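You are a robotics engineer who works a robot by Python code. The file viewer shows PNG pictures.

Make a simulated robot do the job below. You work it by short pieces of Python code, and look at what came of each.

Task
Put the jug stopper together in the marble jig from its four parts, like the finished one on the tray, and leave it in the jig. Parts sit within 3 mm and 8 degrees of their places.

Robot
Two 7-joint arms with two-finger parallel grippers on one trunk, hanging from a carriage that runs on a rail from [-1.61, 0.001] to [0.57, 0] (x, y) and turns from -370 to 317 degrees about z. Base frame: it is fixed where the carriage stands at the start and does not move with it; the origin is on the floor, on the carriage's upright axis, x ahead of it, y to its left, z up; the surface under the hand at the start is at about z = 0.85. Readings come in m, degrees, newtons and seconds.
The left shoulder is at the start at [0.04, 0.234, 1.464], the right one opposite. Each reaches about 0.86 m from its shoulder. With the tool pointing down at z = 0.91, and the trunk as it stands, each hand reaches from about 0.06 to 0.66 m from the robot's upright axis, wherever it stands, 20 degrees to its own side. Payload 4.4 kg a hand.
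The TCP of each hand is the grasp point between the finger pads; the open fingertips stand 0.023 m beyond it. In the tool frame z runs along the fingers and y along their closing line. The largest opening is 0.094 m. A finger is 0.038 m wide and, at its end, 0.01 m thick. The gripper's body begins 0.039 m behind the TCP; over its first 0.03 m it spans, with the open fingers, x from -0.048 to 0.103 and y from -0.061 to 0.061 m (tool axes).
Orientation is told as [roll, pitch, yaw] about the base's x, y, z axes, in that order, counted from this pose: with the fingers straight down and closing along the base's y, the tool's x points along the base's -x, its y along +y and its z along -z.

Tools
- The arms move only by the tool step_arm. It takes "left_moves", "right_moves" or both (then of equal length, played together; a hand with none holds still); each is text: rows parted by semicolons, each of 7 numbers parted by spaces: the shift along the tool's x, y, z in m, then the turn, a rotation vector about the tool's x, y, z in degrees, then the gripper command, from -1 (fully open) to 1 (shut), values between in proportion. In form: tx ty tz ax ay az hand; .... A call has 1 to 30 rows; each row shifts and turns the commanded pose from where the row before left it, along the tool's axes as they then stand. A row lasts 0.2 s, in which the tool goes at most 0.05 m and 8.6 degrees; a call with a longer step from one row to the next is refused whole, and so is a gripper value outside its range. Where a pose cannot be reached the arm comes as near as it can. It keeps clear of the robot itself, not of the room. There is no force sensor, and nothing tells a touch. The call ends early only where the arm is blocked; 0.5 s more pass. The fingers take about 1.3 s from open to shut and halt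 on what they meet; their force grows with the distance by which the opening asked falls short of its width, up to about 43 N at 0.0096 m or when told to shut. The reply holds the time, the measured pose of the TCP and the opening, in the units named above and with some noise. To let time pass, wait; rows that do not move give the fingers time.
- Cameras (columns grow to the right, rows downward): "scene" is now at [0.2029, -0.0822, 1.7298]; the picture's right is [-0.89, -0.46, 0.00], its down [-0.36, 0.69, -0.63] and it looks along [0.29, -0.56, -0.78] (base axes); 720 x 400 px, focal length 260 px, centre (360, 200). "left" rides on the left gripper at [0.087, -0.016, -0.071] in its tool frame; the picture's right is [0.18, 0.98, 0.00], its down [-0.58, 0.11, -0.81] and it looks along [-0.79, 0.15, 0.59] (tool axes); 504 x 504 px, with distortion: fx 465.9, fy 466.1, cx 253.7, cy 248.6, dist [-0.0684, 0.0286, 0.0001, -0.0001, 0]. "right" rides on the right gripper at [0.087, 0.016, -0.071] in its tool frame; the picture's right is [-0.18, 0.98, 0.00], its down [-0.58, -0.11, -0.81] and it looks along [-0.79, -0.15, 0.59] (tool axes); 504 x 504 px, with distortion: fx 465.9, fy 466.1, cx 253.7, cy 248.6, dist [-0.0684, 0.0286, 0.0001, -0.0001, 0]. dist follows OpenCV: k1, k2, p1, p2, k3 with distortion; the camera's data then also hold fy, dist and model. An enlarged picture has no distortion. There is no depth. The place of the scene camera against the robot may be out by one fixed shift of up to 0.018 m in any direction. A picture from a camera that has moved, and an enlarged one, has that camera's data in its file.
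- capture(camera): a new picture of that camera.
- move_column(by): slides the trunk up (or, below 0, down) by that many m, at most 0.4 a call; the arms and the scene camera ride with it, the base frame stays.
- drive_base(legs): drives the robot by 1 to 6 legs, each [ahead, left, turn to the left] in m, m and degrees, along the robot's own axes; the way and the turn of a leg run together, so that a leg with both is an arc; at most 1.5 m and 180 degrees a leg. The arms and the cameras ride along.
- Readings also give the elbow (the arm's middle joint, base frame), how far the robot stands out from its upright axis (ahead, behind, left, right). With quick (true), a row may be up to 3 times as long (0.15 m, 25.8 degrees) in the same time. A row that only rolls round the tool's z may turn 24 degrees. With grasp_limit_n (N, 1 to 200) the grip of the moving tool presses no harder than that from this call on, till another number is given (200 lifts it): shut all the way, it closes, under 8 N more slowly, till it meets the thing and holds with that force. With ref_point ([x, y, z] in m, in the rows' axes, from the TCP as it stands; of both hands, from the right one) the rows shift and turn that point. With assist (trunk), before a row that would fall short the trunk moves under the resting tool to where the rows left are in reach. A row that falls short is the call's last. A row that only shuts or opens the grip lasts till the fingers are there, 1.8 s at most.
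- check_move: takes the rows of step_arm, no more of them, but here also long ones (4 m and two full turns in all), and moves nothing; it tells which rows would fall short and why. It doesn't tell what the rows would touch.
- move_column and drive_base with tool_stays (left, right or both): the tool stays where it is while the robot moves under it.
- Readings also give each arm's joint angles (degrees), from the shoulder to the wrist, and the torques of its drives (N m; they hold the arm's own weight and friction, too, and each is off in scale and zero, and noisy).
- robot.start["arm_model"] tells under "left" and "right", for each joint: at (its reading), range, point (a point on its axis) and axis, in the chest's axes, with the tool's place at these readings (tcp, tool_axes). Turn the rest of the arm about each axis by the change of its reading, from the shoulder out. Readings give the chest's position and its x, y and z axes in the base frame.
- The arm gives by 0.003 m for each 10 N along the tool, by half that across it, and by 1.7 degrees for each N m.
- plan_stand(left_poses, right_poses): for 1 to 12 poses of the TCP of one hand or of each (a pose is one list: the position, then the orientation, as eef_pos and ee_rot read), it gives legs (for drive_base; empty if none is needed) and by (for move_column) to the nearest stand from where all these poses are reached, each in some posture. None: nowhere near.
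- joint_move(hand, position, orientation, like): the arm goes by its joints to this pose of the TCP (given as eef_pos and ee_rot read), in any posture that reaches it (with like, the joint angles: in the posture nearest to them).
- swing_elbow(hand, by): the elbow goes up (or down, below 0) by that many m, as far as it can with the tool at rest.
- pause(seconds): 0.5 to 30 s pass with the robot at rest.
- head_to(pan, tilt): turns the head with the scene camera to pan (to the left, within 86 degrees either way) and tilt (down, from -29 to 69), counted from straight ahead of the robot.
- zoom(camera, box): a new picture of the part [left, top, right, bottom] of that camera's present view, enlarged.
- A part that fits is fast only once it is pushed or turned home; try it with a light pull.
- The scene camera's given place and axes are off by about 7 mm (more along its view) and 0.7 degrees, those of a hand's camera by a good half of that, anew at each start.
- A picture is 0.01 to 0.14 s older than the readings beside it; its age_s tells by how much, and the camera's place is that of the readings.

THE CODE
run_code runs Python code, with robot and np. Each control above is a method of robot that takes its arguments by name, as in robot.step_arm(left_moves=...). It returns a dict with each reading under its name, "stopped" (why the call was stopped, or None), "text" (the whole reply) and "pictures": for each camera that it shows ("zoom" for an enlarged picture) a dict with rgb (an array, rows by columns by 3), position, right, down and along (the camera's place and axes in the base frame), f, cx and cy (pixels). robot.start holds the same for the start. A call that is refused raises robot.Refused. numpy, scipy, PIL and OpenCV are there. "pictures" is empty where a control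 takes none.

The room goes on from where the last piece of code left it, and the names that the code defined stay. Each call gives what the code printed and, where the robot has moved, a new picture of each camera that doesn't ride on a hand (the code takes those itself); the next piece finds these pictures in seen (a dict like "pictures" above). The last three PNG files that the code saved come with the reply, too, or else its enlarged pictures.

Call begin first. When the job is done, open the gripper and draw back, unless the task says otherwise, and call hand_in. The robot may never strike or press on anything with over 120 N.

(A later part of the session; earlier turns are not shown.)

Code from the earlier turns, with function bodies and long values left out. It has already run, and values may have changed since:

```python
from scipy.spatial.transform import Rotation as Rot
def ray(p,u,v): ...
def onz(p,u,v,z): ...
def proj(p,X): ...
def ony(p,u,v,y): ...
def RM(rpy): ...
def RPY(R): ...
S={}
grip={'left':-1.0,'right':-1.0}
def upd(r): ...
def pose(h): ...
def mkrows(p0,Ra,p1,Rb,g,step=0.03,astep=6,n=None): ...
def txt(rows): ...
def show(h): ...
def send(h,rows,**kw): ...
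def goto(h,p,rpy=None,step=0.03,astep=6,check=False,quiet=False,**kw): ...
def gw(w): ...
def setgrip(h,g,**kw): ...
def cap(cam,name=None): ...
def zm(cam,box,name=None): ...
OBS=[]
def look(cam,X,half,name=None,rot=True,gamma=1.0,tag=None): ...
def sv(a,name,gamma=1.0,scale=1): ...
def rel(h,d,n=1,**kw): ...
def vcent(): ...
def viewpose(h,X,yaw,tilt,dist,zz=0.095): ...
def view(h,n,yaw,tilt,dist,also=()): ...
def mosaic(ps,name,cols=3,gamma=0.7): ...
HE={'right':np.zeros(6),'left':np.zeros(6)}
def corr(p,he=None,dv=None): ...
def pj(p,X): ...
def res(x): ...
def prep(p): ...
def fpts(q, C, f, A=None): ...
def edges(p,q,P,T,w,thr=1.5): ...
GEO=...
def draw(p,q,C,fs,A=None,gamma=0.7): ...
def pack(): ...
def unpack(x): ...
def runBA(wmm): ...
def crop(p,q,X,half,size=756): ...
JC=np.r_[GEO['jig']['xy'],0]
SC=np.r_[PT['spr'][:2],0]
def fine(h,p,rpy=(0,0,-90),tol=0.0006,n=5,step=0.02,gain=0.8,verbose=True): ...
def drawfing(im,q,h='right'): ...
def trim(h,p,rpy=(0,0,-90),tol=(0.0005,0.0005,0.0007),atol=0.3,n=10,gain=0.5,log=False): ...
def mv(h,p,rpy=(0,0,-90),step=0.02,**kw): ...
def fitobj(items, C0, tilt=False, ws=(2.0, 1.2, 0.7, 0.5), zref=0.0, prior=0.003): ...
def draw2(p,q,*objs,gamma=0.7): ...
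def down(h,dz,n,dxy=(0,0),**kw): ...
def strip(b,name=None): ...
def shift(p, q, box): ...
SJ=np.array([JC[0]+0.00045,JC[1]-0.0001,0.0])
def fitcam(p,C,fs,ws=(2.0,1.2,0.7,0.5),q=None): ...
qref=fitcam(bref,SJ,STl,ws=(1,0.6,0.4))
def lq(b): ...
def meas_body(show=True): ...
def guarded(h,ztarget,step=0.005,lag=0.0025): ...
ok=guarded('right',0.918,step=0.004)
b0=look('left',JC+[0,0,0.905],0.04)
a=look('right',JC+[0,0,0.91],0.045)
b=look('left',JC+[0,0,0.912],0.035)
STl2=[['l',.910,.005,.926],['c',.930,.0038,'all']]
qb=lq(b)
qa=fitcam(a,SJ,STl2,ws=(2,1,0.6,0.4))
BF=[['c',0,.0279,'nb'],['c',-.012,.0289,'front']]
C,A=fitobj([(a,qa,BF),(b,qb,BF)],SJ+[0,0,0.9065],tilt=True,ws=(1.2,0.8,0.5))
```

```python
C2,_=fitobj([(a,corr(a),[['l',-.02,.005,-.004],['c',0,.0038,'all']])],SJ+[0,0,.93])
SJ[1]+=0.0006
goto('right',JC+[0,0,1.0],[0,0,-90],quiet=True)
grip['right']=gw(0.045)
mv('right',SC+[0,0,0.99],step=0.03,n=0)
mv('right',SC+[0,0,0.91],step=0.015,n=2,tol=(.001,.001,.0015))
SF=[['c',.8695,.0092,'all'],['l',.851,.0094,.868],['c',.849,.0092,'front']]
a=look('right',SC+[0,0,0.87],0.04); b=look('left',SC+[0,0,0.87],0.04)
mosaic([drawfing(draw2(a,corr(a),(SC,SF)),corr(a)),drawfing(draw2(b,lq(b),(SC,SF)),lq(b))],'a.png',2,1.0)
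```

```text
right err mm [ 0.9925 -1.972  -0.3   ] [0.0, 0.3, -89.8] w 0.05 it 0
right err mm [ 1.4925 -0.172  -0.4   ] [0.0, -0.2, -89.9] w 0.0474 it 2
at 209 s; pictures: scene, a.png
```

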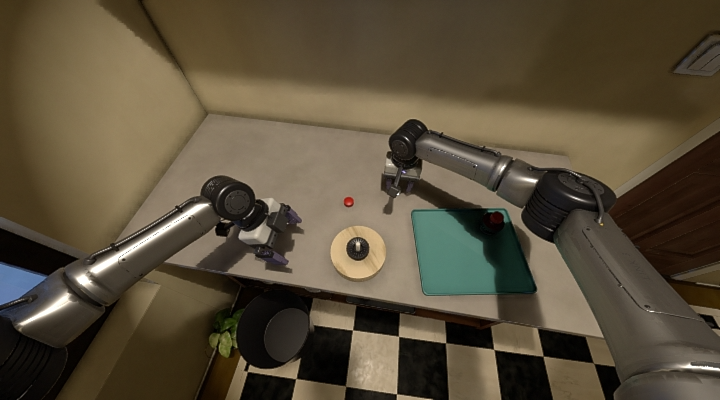

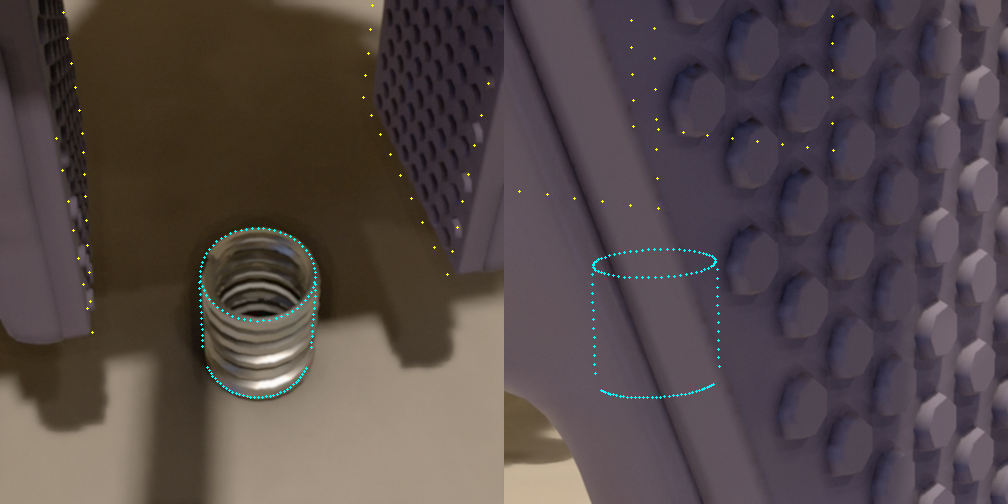

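```python
down('right',pose('right')[0][2]-0.8817,6,dxy=(-0.001,0))
def intool(a,C,fs,h='right'):
    # place of a fitted object in the tool frame, through the camera's own mount (free of reading noise)
    q=corr(a); Cf,_=fitobj([(a,q,fs)],C,ws=(2,1.2,0.8,0.6),prior=0.002)
    return Cf,toolcoords(a,Cf)
RC=np.array([[-0.18,0.98,0.0],[-0.58,-0.11,-0.81],[-0.79,-0.15,0.59]])
ro=[o for o in OBS if o['cam']=='right']
MOFF=np.mean([o['tcp'][1].T@(o['position']-o['tcp'][0]) for o in ro],0)
MAX=np.mean([[o['tcp'][1].T@o[k] for k in('right','down','along')] for o in ro],0); u_,_,v_=np.linalg.svd(MAX); MAX=u_@v_
print(MOFF,MAX)
def toolpose(q):
    # tool pose implied by a corrected camera q
    Ac=np.array([q[k] for k in('right','down','along')]); he=HE['right']; Am=MAX@Rot.from_rotvec(he[3:]).as_matrix().T
    Rt=Ac.T@Am; return q['position']-Rt@(MOFF+he[:3]),Rt
def toolcoords(a,X):
    tp,Rt=toolpose(corr(a)); return Rt.T@(X-tp)
a=look('right',SC+[0,0,0.862],0.035)
SF0=[['c',0,.0092,'all'],['l',-.018,.0094,-.002],['c',-.0205,.0092,'front']]
Cf,tc=intool(a,SC+[0,0,.8695],SF0); print(Cf,'in tool mm',tc*1000,(pose('right')[0]-SC)*1000)
mosaic([drawfing(draw2(a,corr(a),(Cf,SF0)),corr(a))],'a.png',1,1.0)
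```

```text
tcp-jig mm [ -86.06 -219.9 ] z 0.8832 [0.0, -0.2, -89.9] w 0.0447 tq [22.78, 3.56, 6.9, 1.62, -0.08, -0.08, 0.0]
[ 0.0858  0.0165 -0.0706] [[ 0.1842 -0.9829  0.0006]
 [ 0.581   0.1094  0.8065]
 [-0.7928 -0.1482  0.5912]]
[ 0.6143 -0.6892  0.8704] in tool mm [ 0.8505  1.5032 13.0756] [ -0.9075   0.928  883.2   ]
at 210 s; pictures: scene, a.png
```

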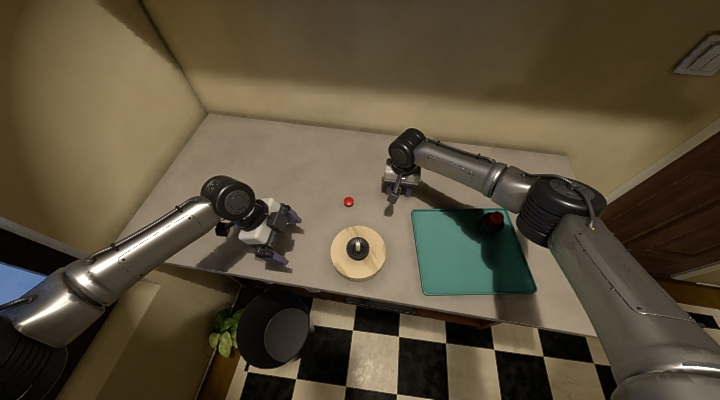

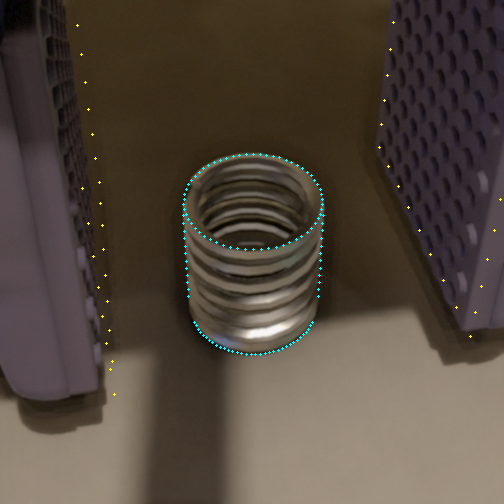

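```python
down('right',0.001,1,dxy=(0.0006,0))
a=look('right',SC+[0,0,0.862],0.035)
Cf,tc=intool(a,SC+[0,0,.8695],SF0); print(Cf,'in tool mm',tc*1000,(pose('right')[0]-SC)*1000)
setgrip('right',1.0,grasp_limit_n=10)
upd(robot.pause(seconds=0.5)); show('right'); zg=pose('right')[0][2]
a1=look('right',SC+[0,0,0.862],0.025)
down('right',-0.02,4)
a2=look('right',pose('right')[0]+[0,0,-0.02],0.025)
mosaic([a1,a2],'a.png',2,0.7)
```

```text
tcp-jig mm [ -86.26 -219.1 ] z 0.8823 [0.0, -0.2, -89.9] w 0.0447 tq [22.94, 3.07, 7.39, 1.31, -0.12, -0.06, -0.08]
[ 0.6146 -0.6891  0.8704] in tool mm [ 0.8205  1.5708 12.0377] [ -1.1075   1.728  882.3   ]
right pos [ 0.6123 -0.6881  0.8822] rot [0.0, -0.2, -89.9] w 0.0181 q [63.2, 35.1, -77.9, 64.3, 71.7, -77.2, 58.3] elb [0.3606, -0.4992, 1.125]
right pos [ 0.6124 -0.6881  0.8822] rot [0.0, -0.2, -89.9] w 0.0181 q [63.2, 35.1, -77.9, 64.3, 71.7, -77.2, 58.3] elb [0.3606, -0.4992, 1.125]
tcp-jig mm [ -86.86 -219.9 ] z 0.9016 [0.1, -0.2, -89.9] w 0.0181 tq [23.53, 3.76, 7.37, 1.58, 0.03, -0.16, -0.05]
at 215 s; pictures: scene, a.png
```

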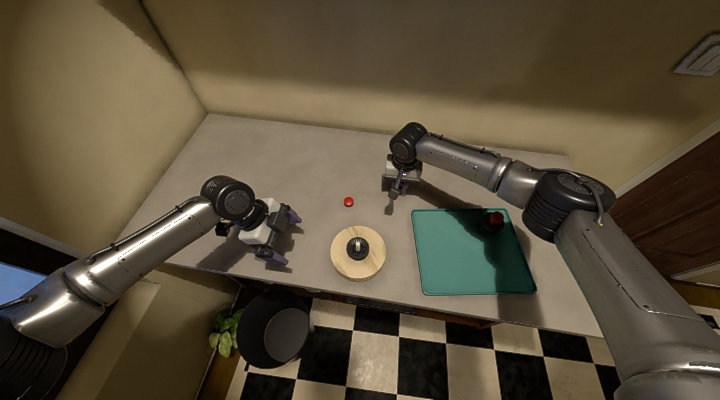

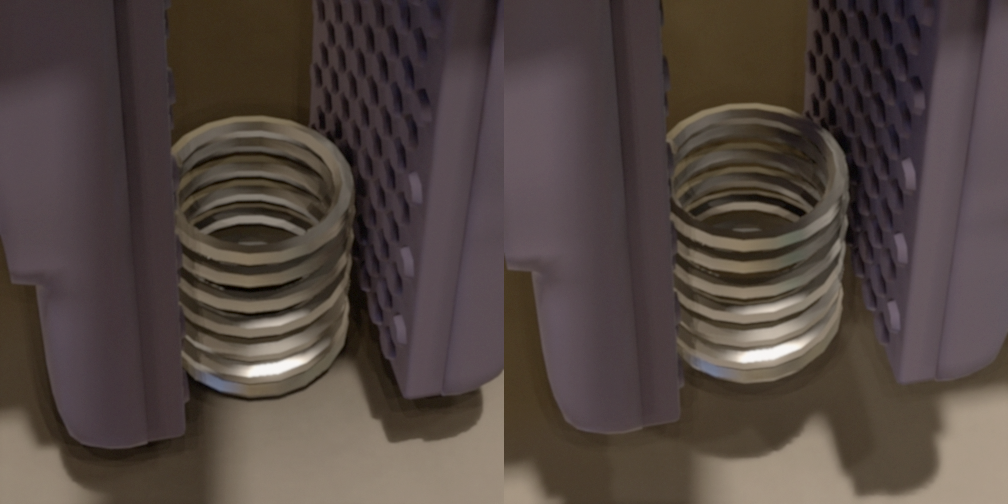

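```python
down('right',-0.09,4)
mv('right',SJ+[-0.0004,-0.0008,0.992],step=0.025,n=3,tol=(.0012,.0012,.002))
down('right',pose('right')[0][2]-0.970,5)
STl2=[['l',.910,.0049,.926],['c',.930,.0038,'all']]
BODY=[['c',.9068,.0279,np.arange(-110,111,4.)],['c',.906,.0112,np.arange(-100,101,5.)]]
SFr=[['c',0,.0092,np.r_[np.arange(130,231,5.)]],['l',-.018,.0094,-.002,(1,)],['c',-.0205,.0092,np.arange(-40,67,4.)]]
SFl=[['l',-.0205,.0093,-.0135],['c',-.0212,.0088,'front']]
a=look('right',SJ+[0,0,0.93],0.036); b=look('left',SJ+[0,0,0.93],0.025)
H=pose('right')[0]+[0.0004,0.0008,-0.012]
mosaic([draw2(a,corr(a),(SJ,STl2),(H,SFr),(SJ,BODY),gamma=0.6),draw2(b,lq(b),(SJ,STl2),(H,SFl),gamma=0.6)],'a.png',2,1.0)
```

```text
tcp-jig mm [ -84.16 -220.4 ] z 0.9934 [0.0, -0.2, -89.9] w 0.0181 tq [23.25, 2.16, 7.8, 0.98, 0.05, -0.14, -0.06]
right err mm [-0.1113  0.3038 -1.3   ] [-0.1, 0.1, -89.8] w 0.0181 it 0
tcp-jig mm [ 0.14 -1.5 ] z 0.9704 [-0.1, 0.2, -89.8] w 0.0181 tq [20.32, 1.15, 8.01, 2.56, -0.04, -0.03, 0.03]
at 220 s; pictures: scene, a.png
```

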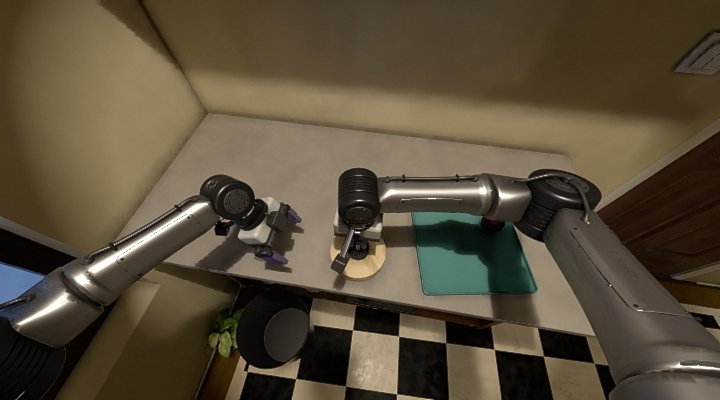

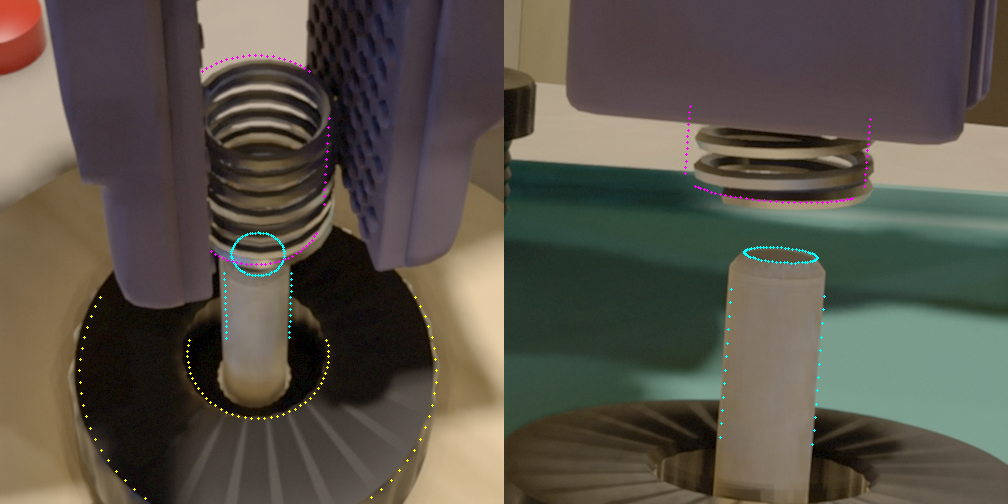

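```python
SFr=[['c',0,.0092,np.r_[np.arange(60,241,5.)]],['c',-.0006,.0069,np.arange(-180,180,8.)],['l',-.018,.0094,-.002,(-1,)],['c',-.0205,.0092,np.arange(-66,40,4.)]]
def meas_spr(zc=0.93):
    a=look('right',SJ+[0,0,zc],0.03); b=look('left',SJ+[0,0,zc],0.025)
    qa=fitcam(a,SJ,[['l',.908,.0049,.922],BODY[1]],ws=(1.5,1,0.6)); qb=fitcam(b,SJ,[['l',.910,.0049,.926]],q=lq(b),ws=(1,.5))
    return a,qa,b,qb
a,qa,b,qb=meas_spr()
print(qa['d'],qb['d'])
H=pose('right')[0]+[-0.001,0.0012,-0.0125]
fsr=[['c',0,.0092,np.arange(0,360,6.)],['l',-.0205,.0094,0]]
im1=draw2(a,qa,(SJ,STl2),(np.r_[SJ[:2],H[2]],fsr),gamma=0.6); im2=draw2(b,qb,(SJ,STl2),(np.r_[SJ[:2],H[2]],fsr),gamma=0.6)
sv(np.hstack([im1,im2]),'a.png',1.0,scale=1.5)
print(0.001*qa['f']/((H-qa['position'])@qa['along']),'px/mm')
```

```text
[-0.0008 -0.0011 -0.0027] [-0.0002  0.0002  0.0005]
9.664569407441496 px/mm
at 220 s; pictures: a.png
```

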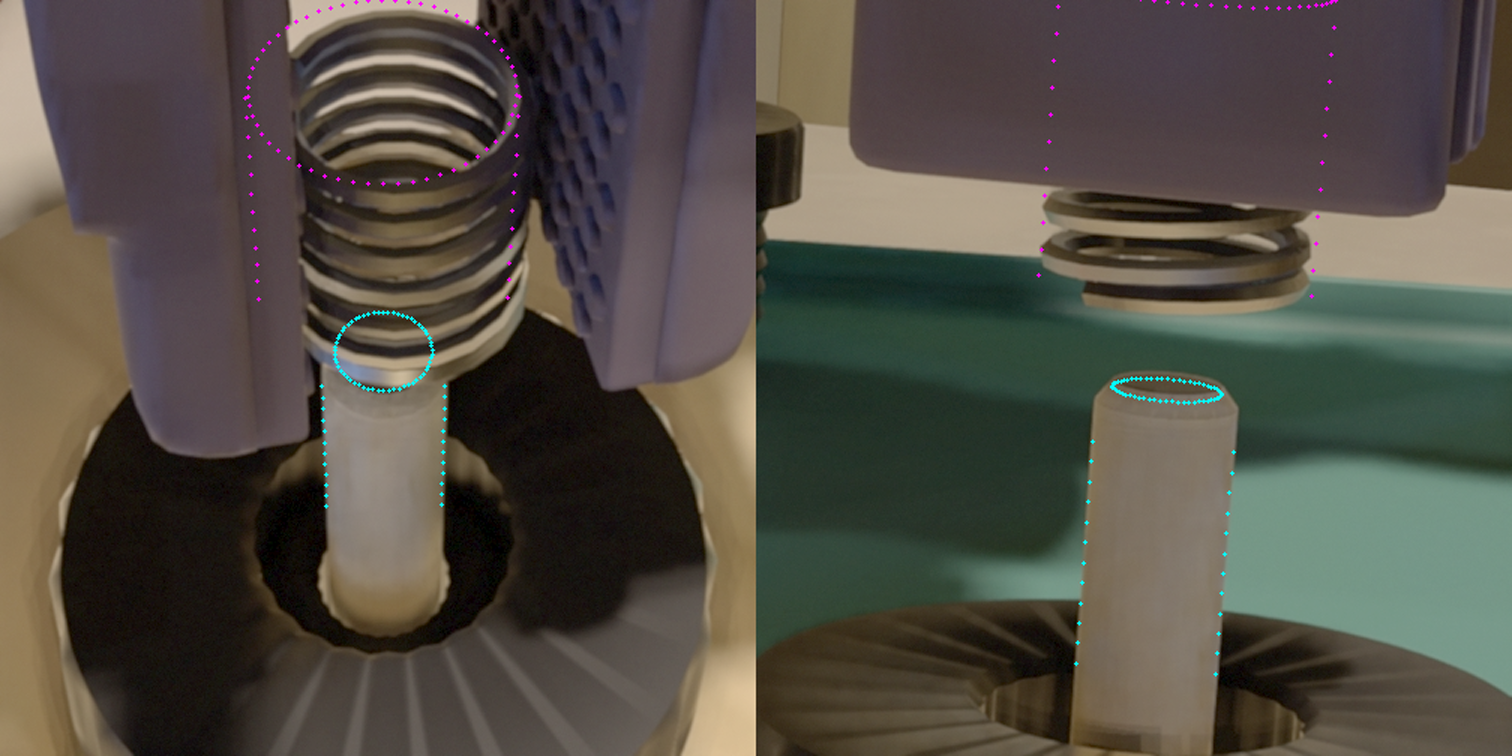

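```python
def show_spr(zc=0.93):
    a,qa,b,qb=meas_spr(zc); H=pose('right')[0]+[0,0,-0.0125]
    im1=draw2(a,qa,(SJ,STl2),(np.r_[SJ[:2],H[2]],fsr),gamma=0.6); im2=draw2(b,qb,(SJ,STl2),(np.r_[SJ[:2],H[2]],fsr),gamma=0.6)
    sv(np.hstack([im1,im2]),'a.png',1.0,scale=1.5)
down('right',0.003,2,dxy=(0.0008,0))
show_spr()
```

```text
tcp-jig mm [ 0.34 -0.8 ] z 0.9684 [-0.1, 0.2, -89.8] w 0.0181 tq [19.96, 1.31, 8.32, 2.19, -0.06, -0.11, 0.0]
at 220 s; pictures: scene, a.png
```

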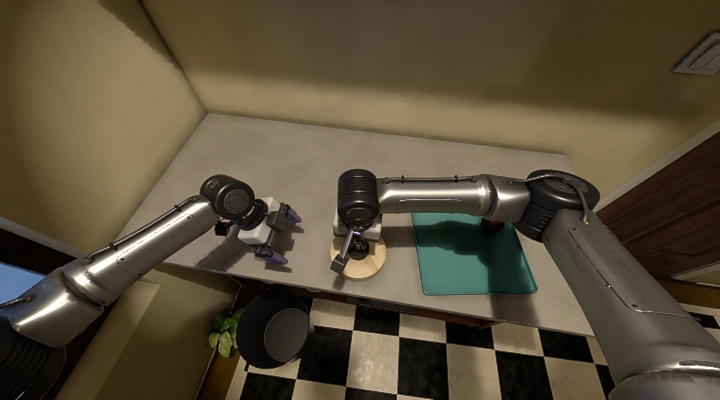

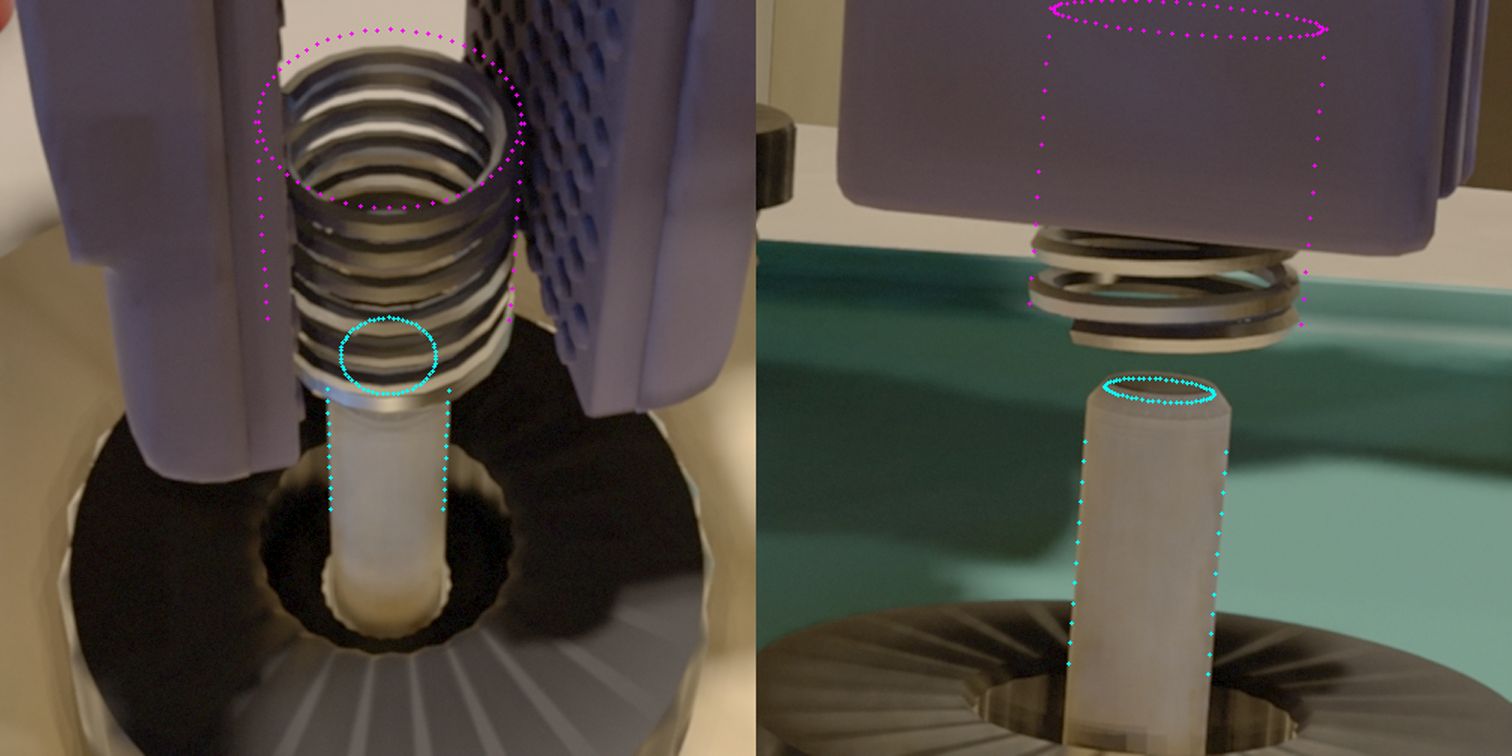

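```python
guarded('right',0.944,step=0.005)
a=look('right',SJ+[0,0,0.918],0.03); b=look('left',SJ+[0,0,0.912],0.025)
sv(np.hstack([a['rgb'],b['rgb']]),'a.png',0.6,scale=1.3)
```

```text
tcp-jig mm [0.54 0.  ] z 0.9625 [-0.1, 0.2, -89.8] w 0.0181 tq [19.82, 0.96, 7.98, 1.9, -0.13, -0.01, -0.06]
tcp-jig mm [-0.66 -0.2 ] z 0.9583 [-0.1, 0.2, -89.8] w 0.0181 tq [20.32, 1.73, 8.04, 1.87, 0.03, 0.01, -0.1]
tcp-jig mm [-0.16 -1.6 ] z 0.9532 [-0.1, 0.1, -89.8] w 0.0181 tq [20.36, 0.86, 7.86, 1.87, -0.12, 0.03, -0.07]
tcp-jig mm [ 0.74 -1.6 ] z 0.9495 [-0.1, 0.1, -89.8] w 0.0181 tq [20.13, 0.7, 7.9, 2.07, -0.07, -0.02, -0.05]
tcp-jig mm [ 1.14 -1.1 ] z 0.9426 [-0.1, 0.2, -89.8] w 0.0181 tq [19.96, 1.18, 7.86, 2.35, -0.09, -0.05, 0.01]
at 224 s; pictures: scene, a.png
```

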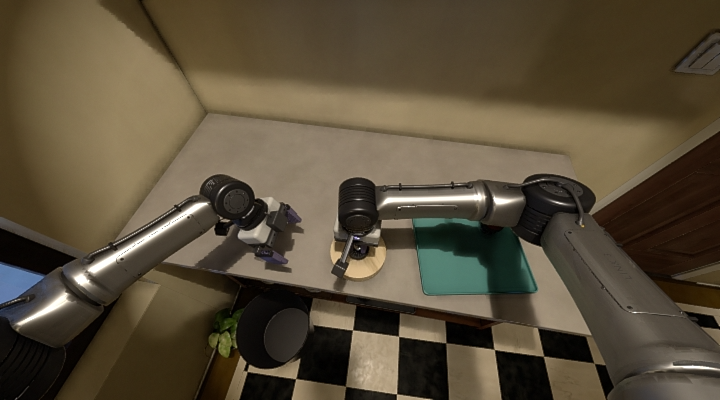

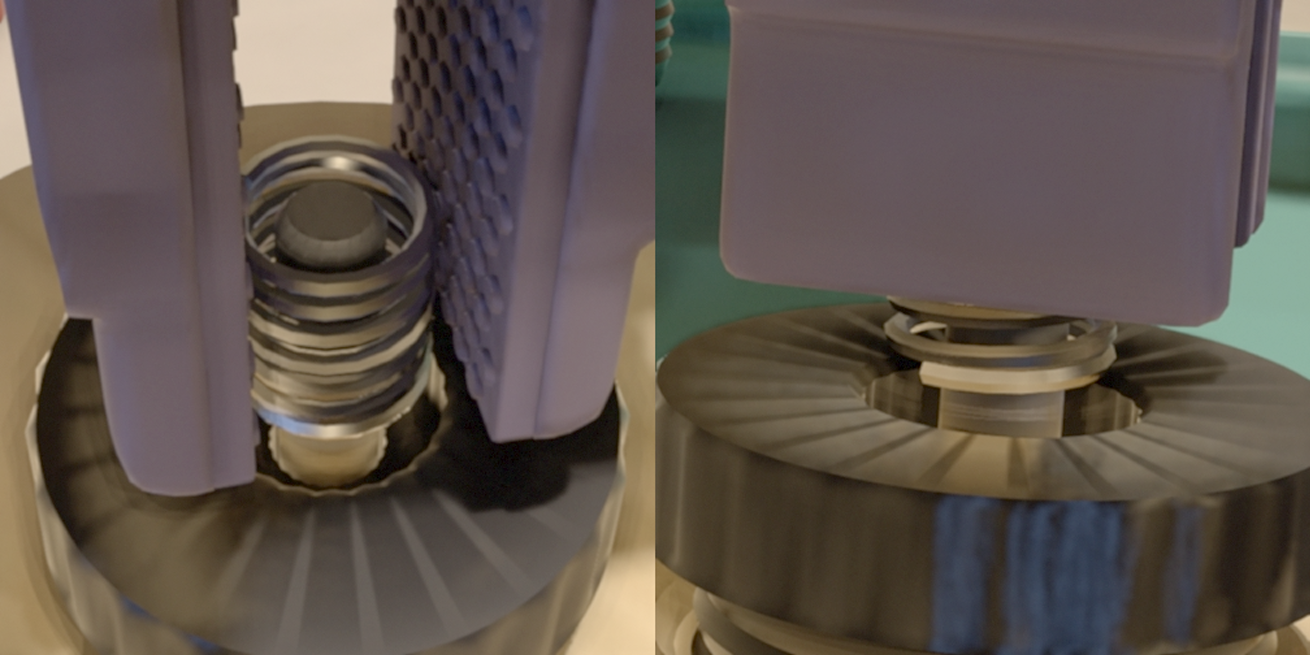

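```python
ok=guarded('right',0.9355,step=0.0036)
if ok:
    for i in range(4):
        down('right',0.0012,1)
        if S['right_joint torques'][0]<18.8: break
a=look('right',SJ+[0,0,0.915],0.03); b=look('left',SJ+[0,0,0.912],0.025)
sv(np.hstack([a['rgb'],b['rgb']]),'a.png',0.6,scale=1.3)
```

```text
tcp-jig mm [-0.46 -0.8 ] z 0.9393 [-0.1, 0.2, -89.8] w 0.0181 tq [20.07, 1.0, 8.17, 2.12, -0.04, -0.05, -0.07]
tcp-jig mm [ 0.24 -1.2 ] z 0.9359 [-0.1, 0.2, -89.8] w 0.0181 tq [19.92, 0.76, 8.18, 2.16, -0.04, -0.06, -0.02]
tcp-jig mm [-0.06  0.  ] z 0.9344 [-0.1, 0.2, -89.8] w 0.0181 tq [19.82, 1.14, 7.84, 2.73, -0.1, -0.03, 0.06]
tcp-jig mm [ 0.04 -0.6 ] z 0.9335 [-0.1, 0.2, -89.8] w 0.0181 tq [19.8, 0.71, 8.13, 2.37, -0.05, -0.03, -0.11]
tcp-jig mm [ 0.14 -0.8 ] z 0.9331 [0.0, 0.1, -89.8] w 0.0181 tq [18.92, 0.99, 7.52, 1.88, -0.07, -0.08, -0.01]
tcp-jig mm [ 1.64 -1.9 ] z 0.9341 [0.0, 0.1, -89.8] w 0.0181 tq [17.69, 1.17, 6.89, 1.05, -0.26, 0.11, -0.06]
at 227 s; pictures: scene, a.png
```

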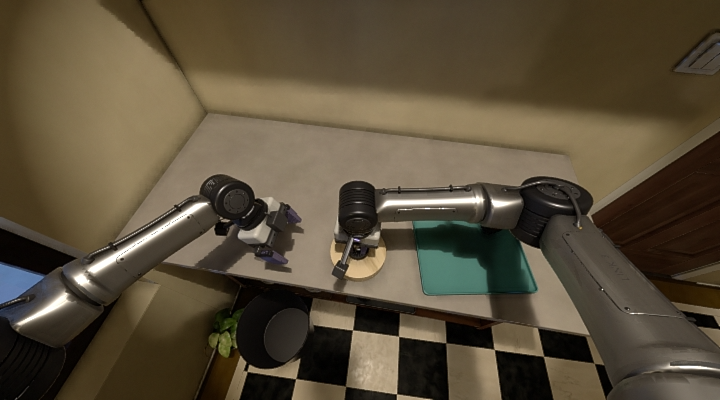

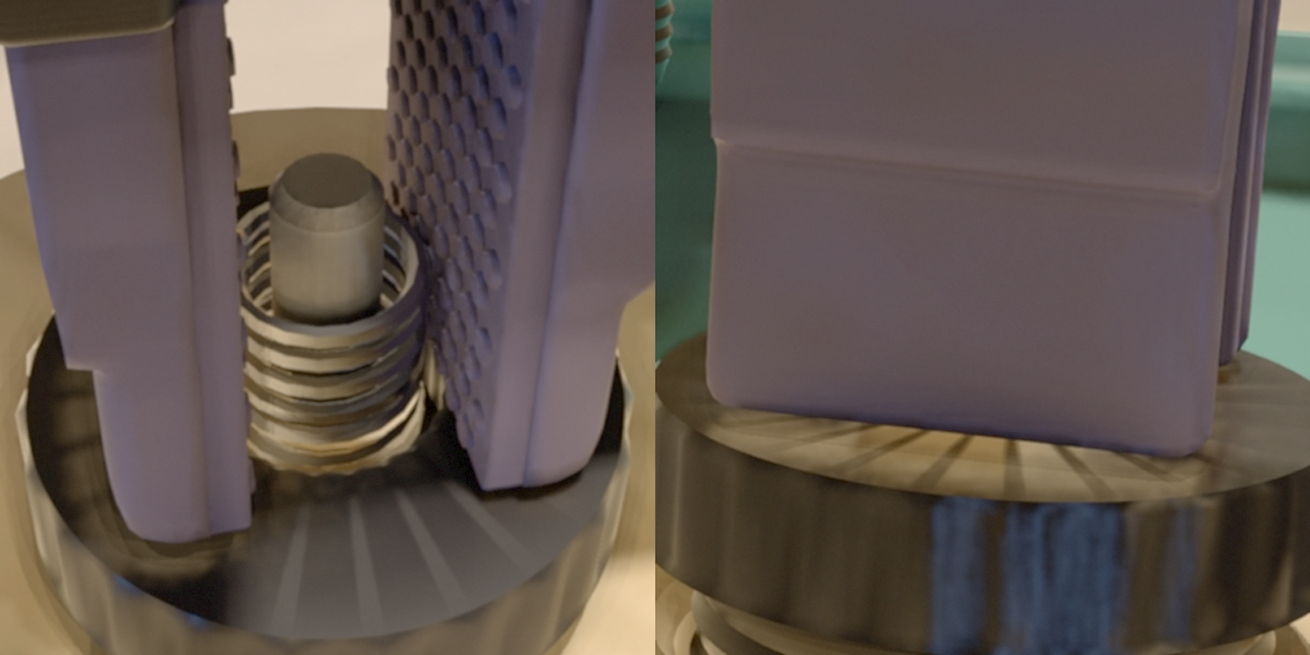

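```python
down('right',-0.0022,1)
setgrip('right',gw(0.05))
down('right',-0.045,5)
a=look('right',SJ+[0,0,0.915],0.03); b=look('left',SJ+[0,0,0.918],0.025)
qa=fitcam(a,SJ,[['l',.922,.0049,.928],['c',.930,.0038,'all']],ws=(2,1,0.6,0.4)); qb=fitcam(b,SJ,[['l',.922,.0049,.928],['c',.930,.0038,'all']],q=lq(b),ws=(1,.5))
print(qa['d'],qb['d'])
fs=[['c',.921,.0092,'all'],['c',.9068,.0279,'all']]
sv(np.hstack([draw2(a,qa,(SJ,STl2),(SJ,fs),gamma=.6),draw2(b,qb,(SJ,STl2),(SJ,fs),gamma=.6)]),'a.png',1,scale=1.3)
```

```text
tcp-jig mm [-0.66 -0.7 ] z 0.9344 [-0.1, 0.1, -89.8] w 0.0181 tq [19.64, 1.9, 7.76, 2.64, 0.06, -0.15, 0.0]
right pos [ 0.6976 -0.4697  0.9344] rot [-0.1, 0.2, -90.2] w 0.0503 q [63.8, 32.9, -83.1, 104.3, 67.1, -88.0, 100.3] elb [0.3736, -0.5004, 1.1213]
tcp-jig mm [0.74 1.1 ] z 0.9783 [-0.1, 0.2, -90.1] w 0.0503 tq [20.77, 1.81, 8.21, 2.3, 0.01, -0.18, 0.03]
[-0.001  -0.0021 -0.0022] [-0.0002  0.0001  0.    ]
at 230 s; pictures: scene, a.png
```

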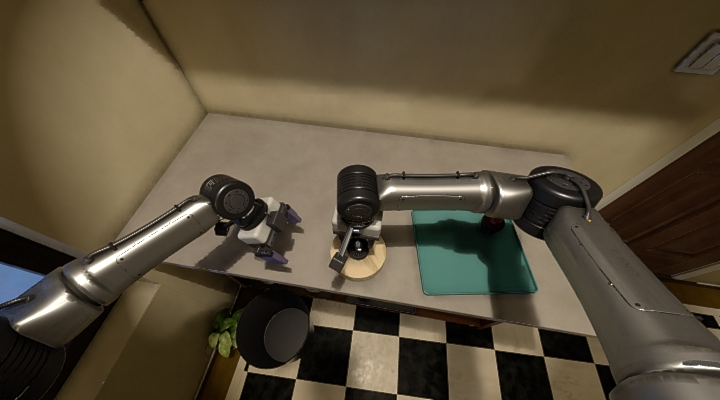

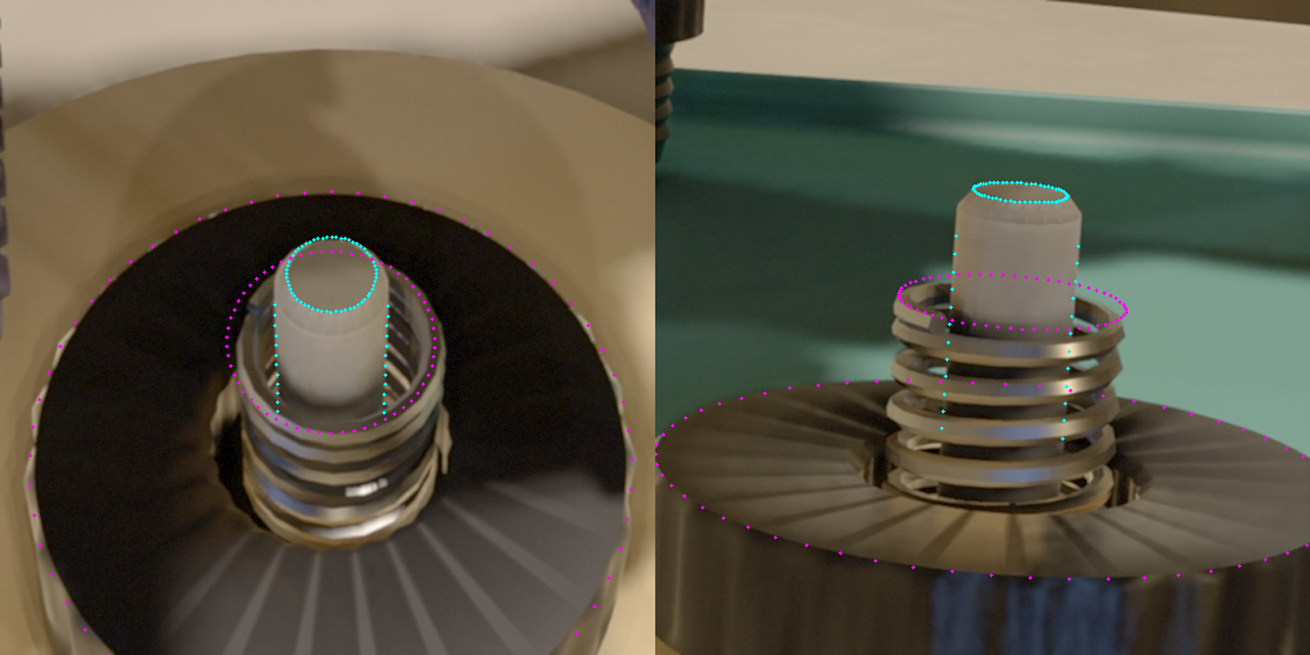

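```python
KC=np.r_[GEO['btn']['xy'],0]
goto('right',JC+[0,0,1.0],[0,0,-90],quiet=True)
grip['right']=gw(0.055)
mv('right',KC+[0,0,0.99],step=0.03,n=0)
mv('right',KC+[-0.0004,0,0.905],step=0.015,n=3,tol=(.001,.001,.0015))
down('right',pose('right')[0][2]-0.878,6)
KF=[['c',0,.015,'nb'],['c',-.0132,.015,'front']]
a=look('right',KC+[0,0,0.857],0.04)
Cf,tc=intool(a,KC+[0,0,.8613],KF); print(Cf,'in tool mm',tc*1000,(pose('right')[0]-KC)*1000)
sc_=look('scene',KC+[0,0,0.87],0.06)
mosaic([drawfing(draw2(a,corr(a),(Cf,KF)),corr(a))],'a.png',1,1.0)
```

```text
right err mm [-1.1629  0.0132  0.5   ] [0.0, 0.3, -89.8] w 0.0552 it 0
right err mm [-0.3629 -0.7868  0.1   ] [0.0, 0.1, -89.8] w 0.0552 it 2
tcp-jig mm [  55.14 -159.6 ] z 0.8765 [0.0, 0.1, -89.8] w 0.0552 tq [24.42, -0.26, 6.55, 1.28, -0.07, -0.02, 0.05]
[ 0.7539 -0.628   0.8603] in tool mm [ 0.7763  0.813  16.3701] [ -0.2629   0.0132 876.5   ]
at 236 s; pictures: scene, a.png
```

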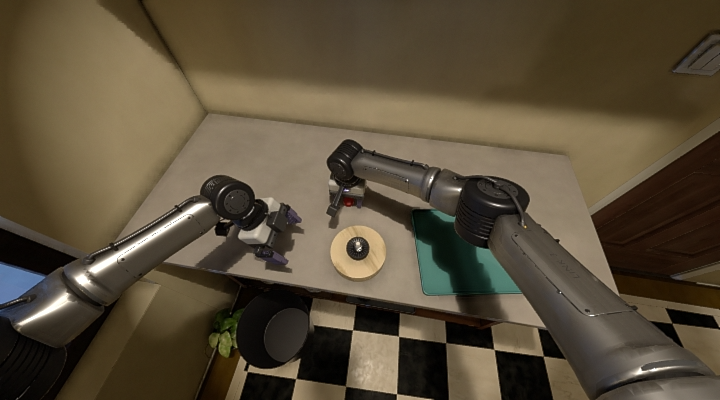

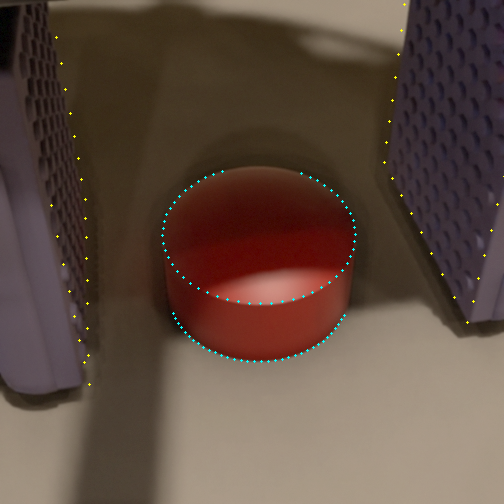

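```python
down('right',0.0032,2)
a=look('right',KC+[0,0,0.857],0.04)
Cf,tc=intool(a,KC+[0,0,.8613],KF); print(Cf,'in tool mm',tc*1000,(pose('right')[0]-KC)*1000)
setgrip('right',1.0,grasp_limit_n=25)
upd(robot.pause(seconds=0.5)); show('right'); zg=pose('right')[0][2]
a1=look('right',KC+[0,0,0.857],0.03)
down('right',-0.02,4)
down('right',-0.095,4)
a2=look('right',pose('right')[0]+[0,0,-0.017],0.03)
KFr=[['c',0,.015,np.arange(-70,71,4.)],['c',-.0132,.015,np.arange(-50,67,4.)]]
Cf,tc=intool(a2,pose('right')[0]+[0.0004,0.0008,-0.013],KFr); print('in tool mm',tc*1000)
mosaic([a1,draw2(a2,corr(a2),(Cf,KFr),gamma=1)],'a.png',2,0.7)
```

```text
tcp-jig mm [  55.94 -159.4 ] z 0.8745 [0.0, 0.1, -89.8] w 0.0552 tq [24.72, 0.02, 6.34, 1.79, -0.08, -0.05, -0.07]
[ 0.7533 -0.6277  0.862 ] in tool mm [ 0.7077  0.4057 13.746 ] [  0.5371   0.2132 874.5   ]
right pos [ 0.7544 -0.6283  0.8743] rot [0.0, 0.1, -89.8] w 0.029 q [65.7, 17.8, -81.8, 55.9, 70.5, -77.6, 67.9] elb [0.4733, -0.4841, 1.1169]
right pos [ 0.7544 -0.6283  0.8743] rot [0.0, 0.1, -89.8] w 0.0289 q [65.7, 17.8, -81.8, 55.9, 70.5, -77.6, 67.9] elb [0.4733, -0.4841, 1.1169]
tcp-jig mm [  56.04 -159.4 ] z 0.8948 [0.0, 0.1, -89.8] w 0.0289 tq [25.5, 0.87, 6.52, 1.86, 0.05, -0.13, -0.05]
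tcp-jig mm [  57.74 -159.6 ] z 0.9891 [0.0, 0.2, -89.8] w 0.0289 tq [25.3, 0.11, 7.48, 1.18, -0.13, -0.02, -0.04]
in tool mm [ 0.3234  0.5632 13.9443]
at 242 s; pictures: scene, a.png
```

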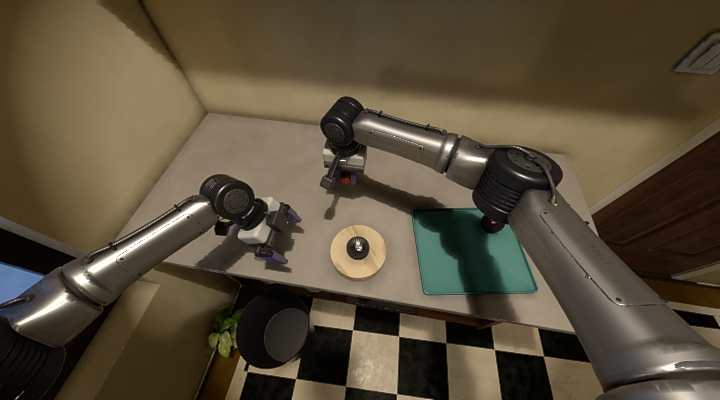

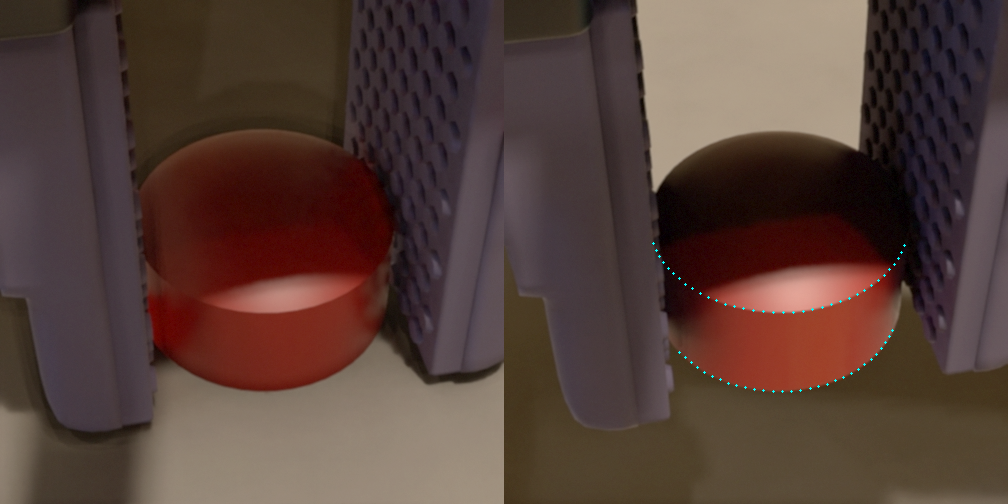

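```python
Rt=Rot.from_euler('y',-45,degrees=True).as_matrix()@RM([0,0,-90]); print(Rt[:,2])
goto('right',[0.71,-0.52,0.995],[0,0,-90],step=0.025,quiet=True)
goto('right',[0.71,-0.52,0.985],Rt,astep=5)
p,R=pose('right'); b=look('left',p+R@[0,0,0.025],0.025)
A=R@np.diag([1,-1,-1.]); Cb=p+R@[0.0004,0.0005,0.027]
sv(draw2(b,lq(b),(Cb,[['c',0,.015,'all']],A),gamma=0.55),'a.png',1,scale=1.5)
```

```text
[ 0.7071  0.     -0.7071]
right pos [ 0.7103 -0.5198  0.9859] rot [44.9, -0.4, -90.1] w 0.0289 q [52.3, 46.7, -67.6, 109.6, 66.9, -47.3, 86.0] elb [0.2749, -0.4718, 1.0989]
at 246 s; pictures: scene, a.png
```

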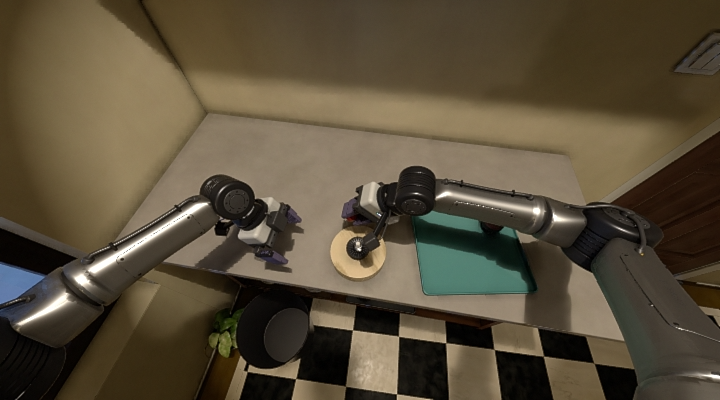

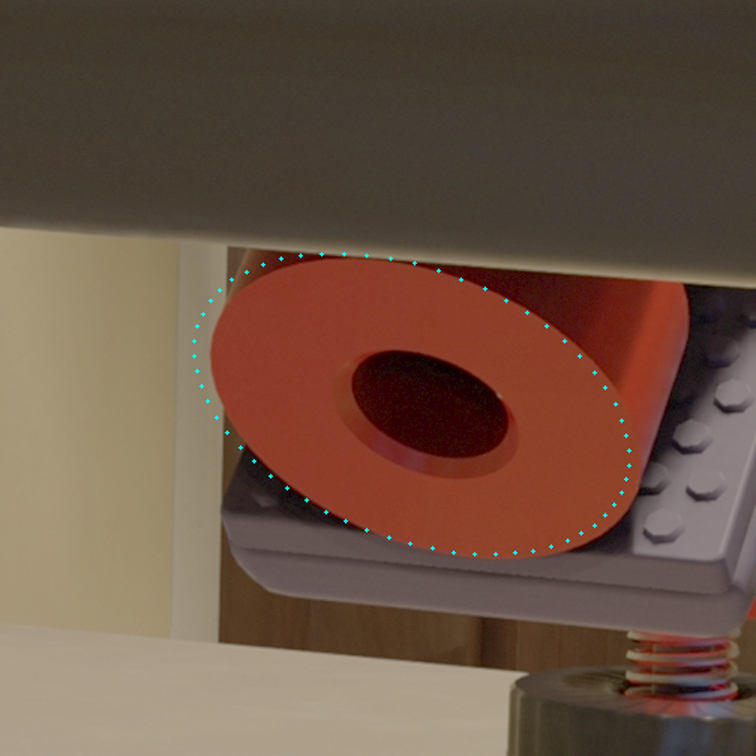

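```python
goto('right',[0.705,-0.51,1.0],[0,0,-90],astep=5,quiet=True)
mv('right',SJ+[-0.0005,-0.0005,0.99],step=0.015,n=4,tol=(.0012,.0012,.002),atol=0.25)
down('right',pose('right')[0][2]-0.9635,5)
KFl=[['c',-.0132,.015,np.arange(-86,87,3.)]]
BODY=[['c',.9068,.0279,np.arange(-110,111,4.)],['c',.8948,.0289,'front']]
def meas_btn(top=True):
    a=look('right',SJ+[0,0,0.922],0.04); b=look('left',SJ+[0,0,0.927],0.025)
    qa=fitcam(a,SJ,BODY[:1]+[['l',.898,.0289,.905]],ws=(2,1.5,1,0.6)); qb=lq(b)
    if top: qb=fitcam(b,SJ,[['l',.922,.0049,.928]],q=lq(b),ws=(1,.5)); qb['position']=qref['position']+qb['d']*[1,1,0]
    H=pose('right')[0]+[0.0005,0.0005,-0.0138]
    C,A=fitobj([(a,qa,KFr),(b,qb,KFl)],H,ws=(2,1.2,0.8,0.5))
    print('cam d',qa['d']*1000,qb.get('d'),'btn-stem mm',(C-SJ)[:2]*1000,'bottom z',C[2]-.0132,'btn-tcp',(C-pose('right')[0])*1000)
    sv(np.hstack([draw2(a,qa,(SJ,BODY),(C,KFr),gamma=.6),draw2(b,qb,(SJ,STl2),(C,KFl),gamma=.6)]),'a.png',1,scale=1.3)
    return C
C=meas_btn()
```

```text
right err mm [-0.0113  0.6038  0.3   ] [0.1, 0.2, -89.9] w 0.0289 it 4
tcp-jig mm [0.44 1.2 ] z 0.9625 [0.1, 0.2, -89.9] w 0.0289 tq [20.31, 1.15, 8.33, 2.19, -0.1, -0.01, -0.06]
cam d [-0.3424  0.8187 -0.3311] [ 0. -0. -0.] btn-stem mm [-0.3744  1.1144] bottom z 0.9357983932188343 btn-tcp [ -0.3632   0.4106 -13.5016]
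at 253 s; pictures: scene, a.png
```

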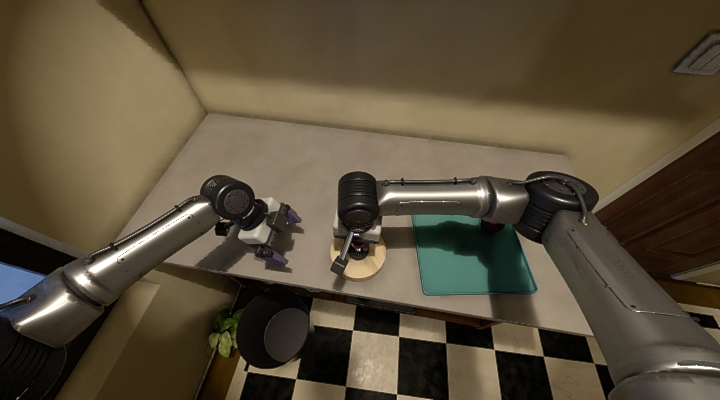

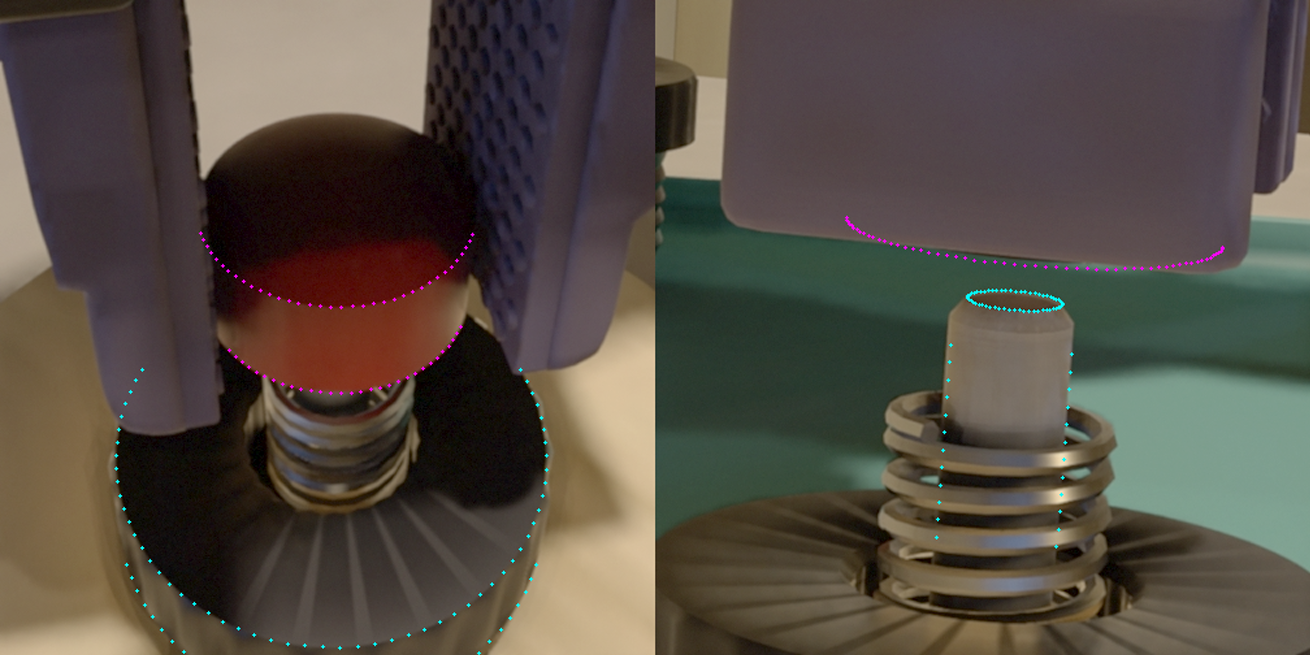

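```python
goto('left',[0.868,-0.452,0.925],[0,-30,180],step=0.01,astep=2)
upd(robot.pause(seconds=0.5))
bref=look('left',SJ+[0,0,0.922],0.035)
qref=fitcam(bref,SJ,[['l',.922,.0049,.928],['c',.930,.0038,'all'],['l',.896,.0289,.905],['c',.8948,.0289,'front']],ws=(2,1,0.6,0.4)); print(qref['d'],qref['position'])
KFl=[['c',-.0132,.015,np.arange(-86,87,3.)],['l',-.0128,.015,-.0108]]
C=meas_btn()
```

```text
left pos [ 0.8677 -0.4516  0.9265] rot [0.1, -30.0, 179.9] w 0.0941 q [68.2, 23.0, -86.8, 76.1, 100.7, -69.4, -73.5] elb [1.0572, -0.1497, 1.1314]
[-0.0021  0.0001 -0.0018] [ 0.9807 -0.4361  0.9426]
cam d [-0.3193  0.8332 -0.3414] [-0.0002 -0.      0.0007] btn-stem mm [-0.4202  1.1153] bottom z 0.9361554885917798 btn-tcp [ -0.409    0.4115 -13.4445]
at 254 s; pictures: scene, a.png
```

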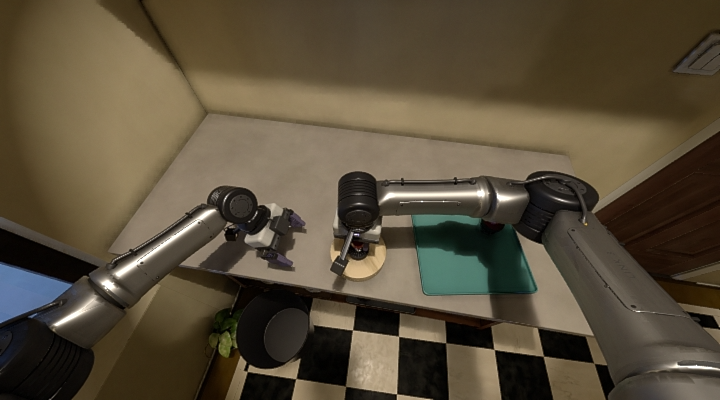

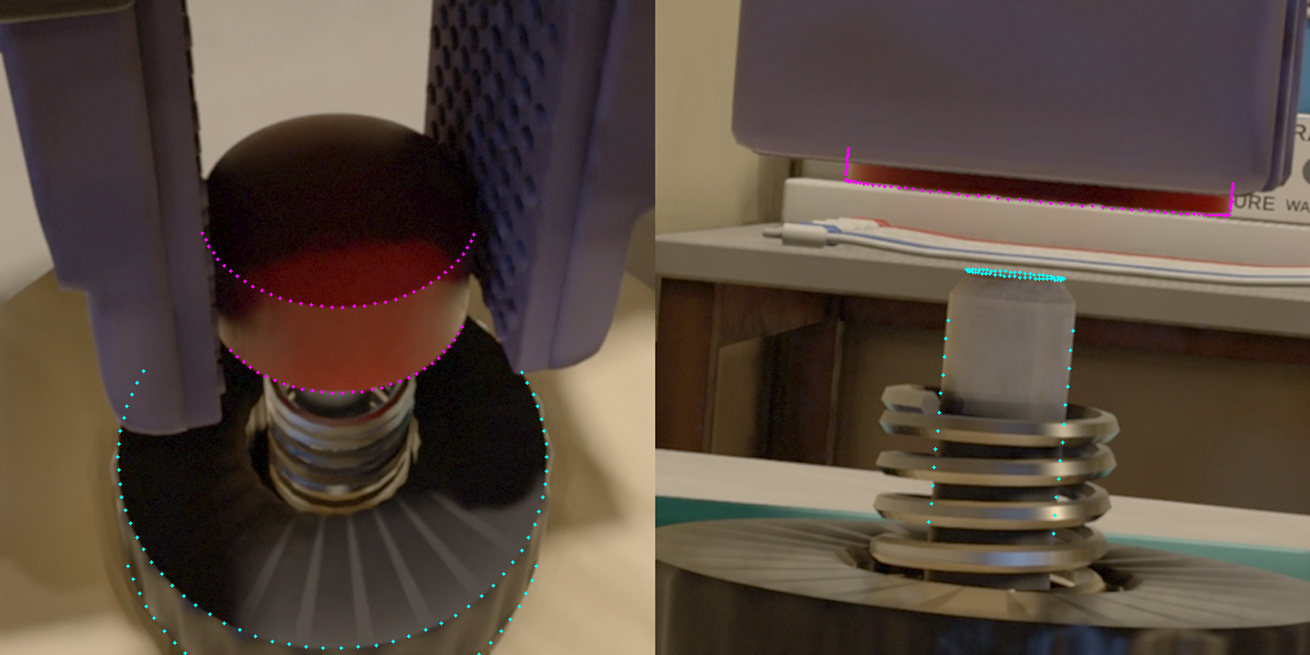

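```python
down('right',0.003,2,dxy=(0.0003,-0.0011))
C=meas_btn()
```

```text
tcp-jig mm [ 0.54 -0.8 ] z 0.9584 [0.1, 0.2, -89.9] w 0.0289 tq [19.71, 0.8, 8.31, 2.22, -0.07, -0.01, -0.02]
cam d [-0.3284  0.183  -0.3881] [-0.0002  0.      0.0007] btn-stem mm [-0.1669 -0.3796] bottom z 0.9327266090191594 btn-tcp [ -0.2557   0.9166 -12.4734]
at 255 s; pictures: scene, a.png
```

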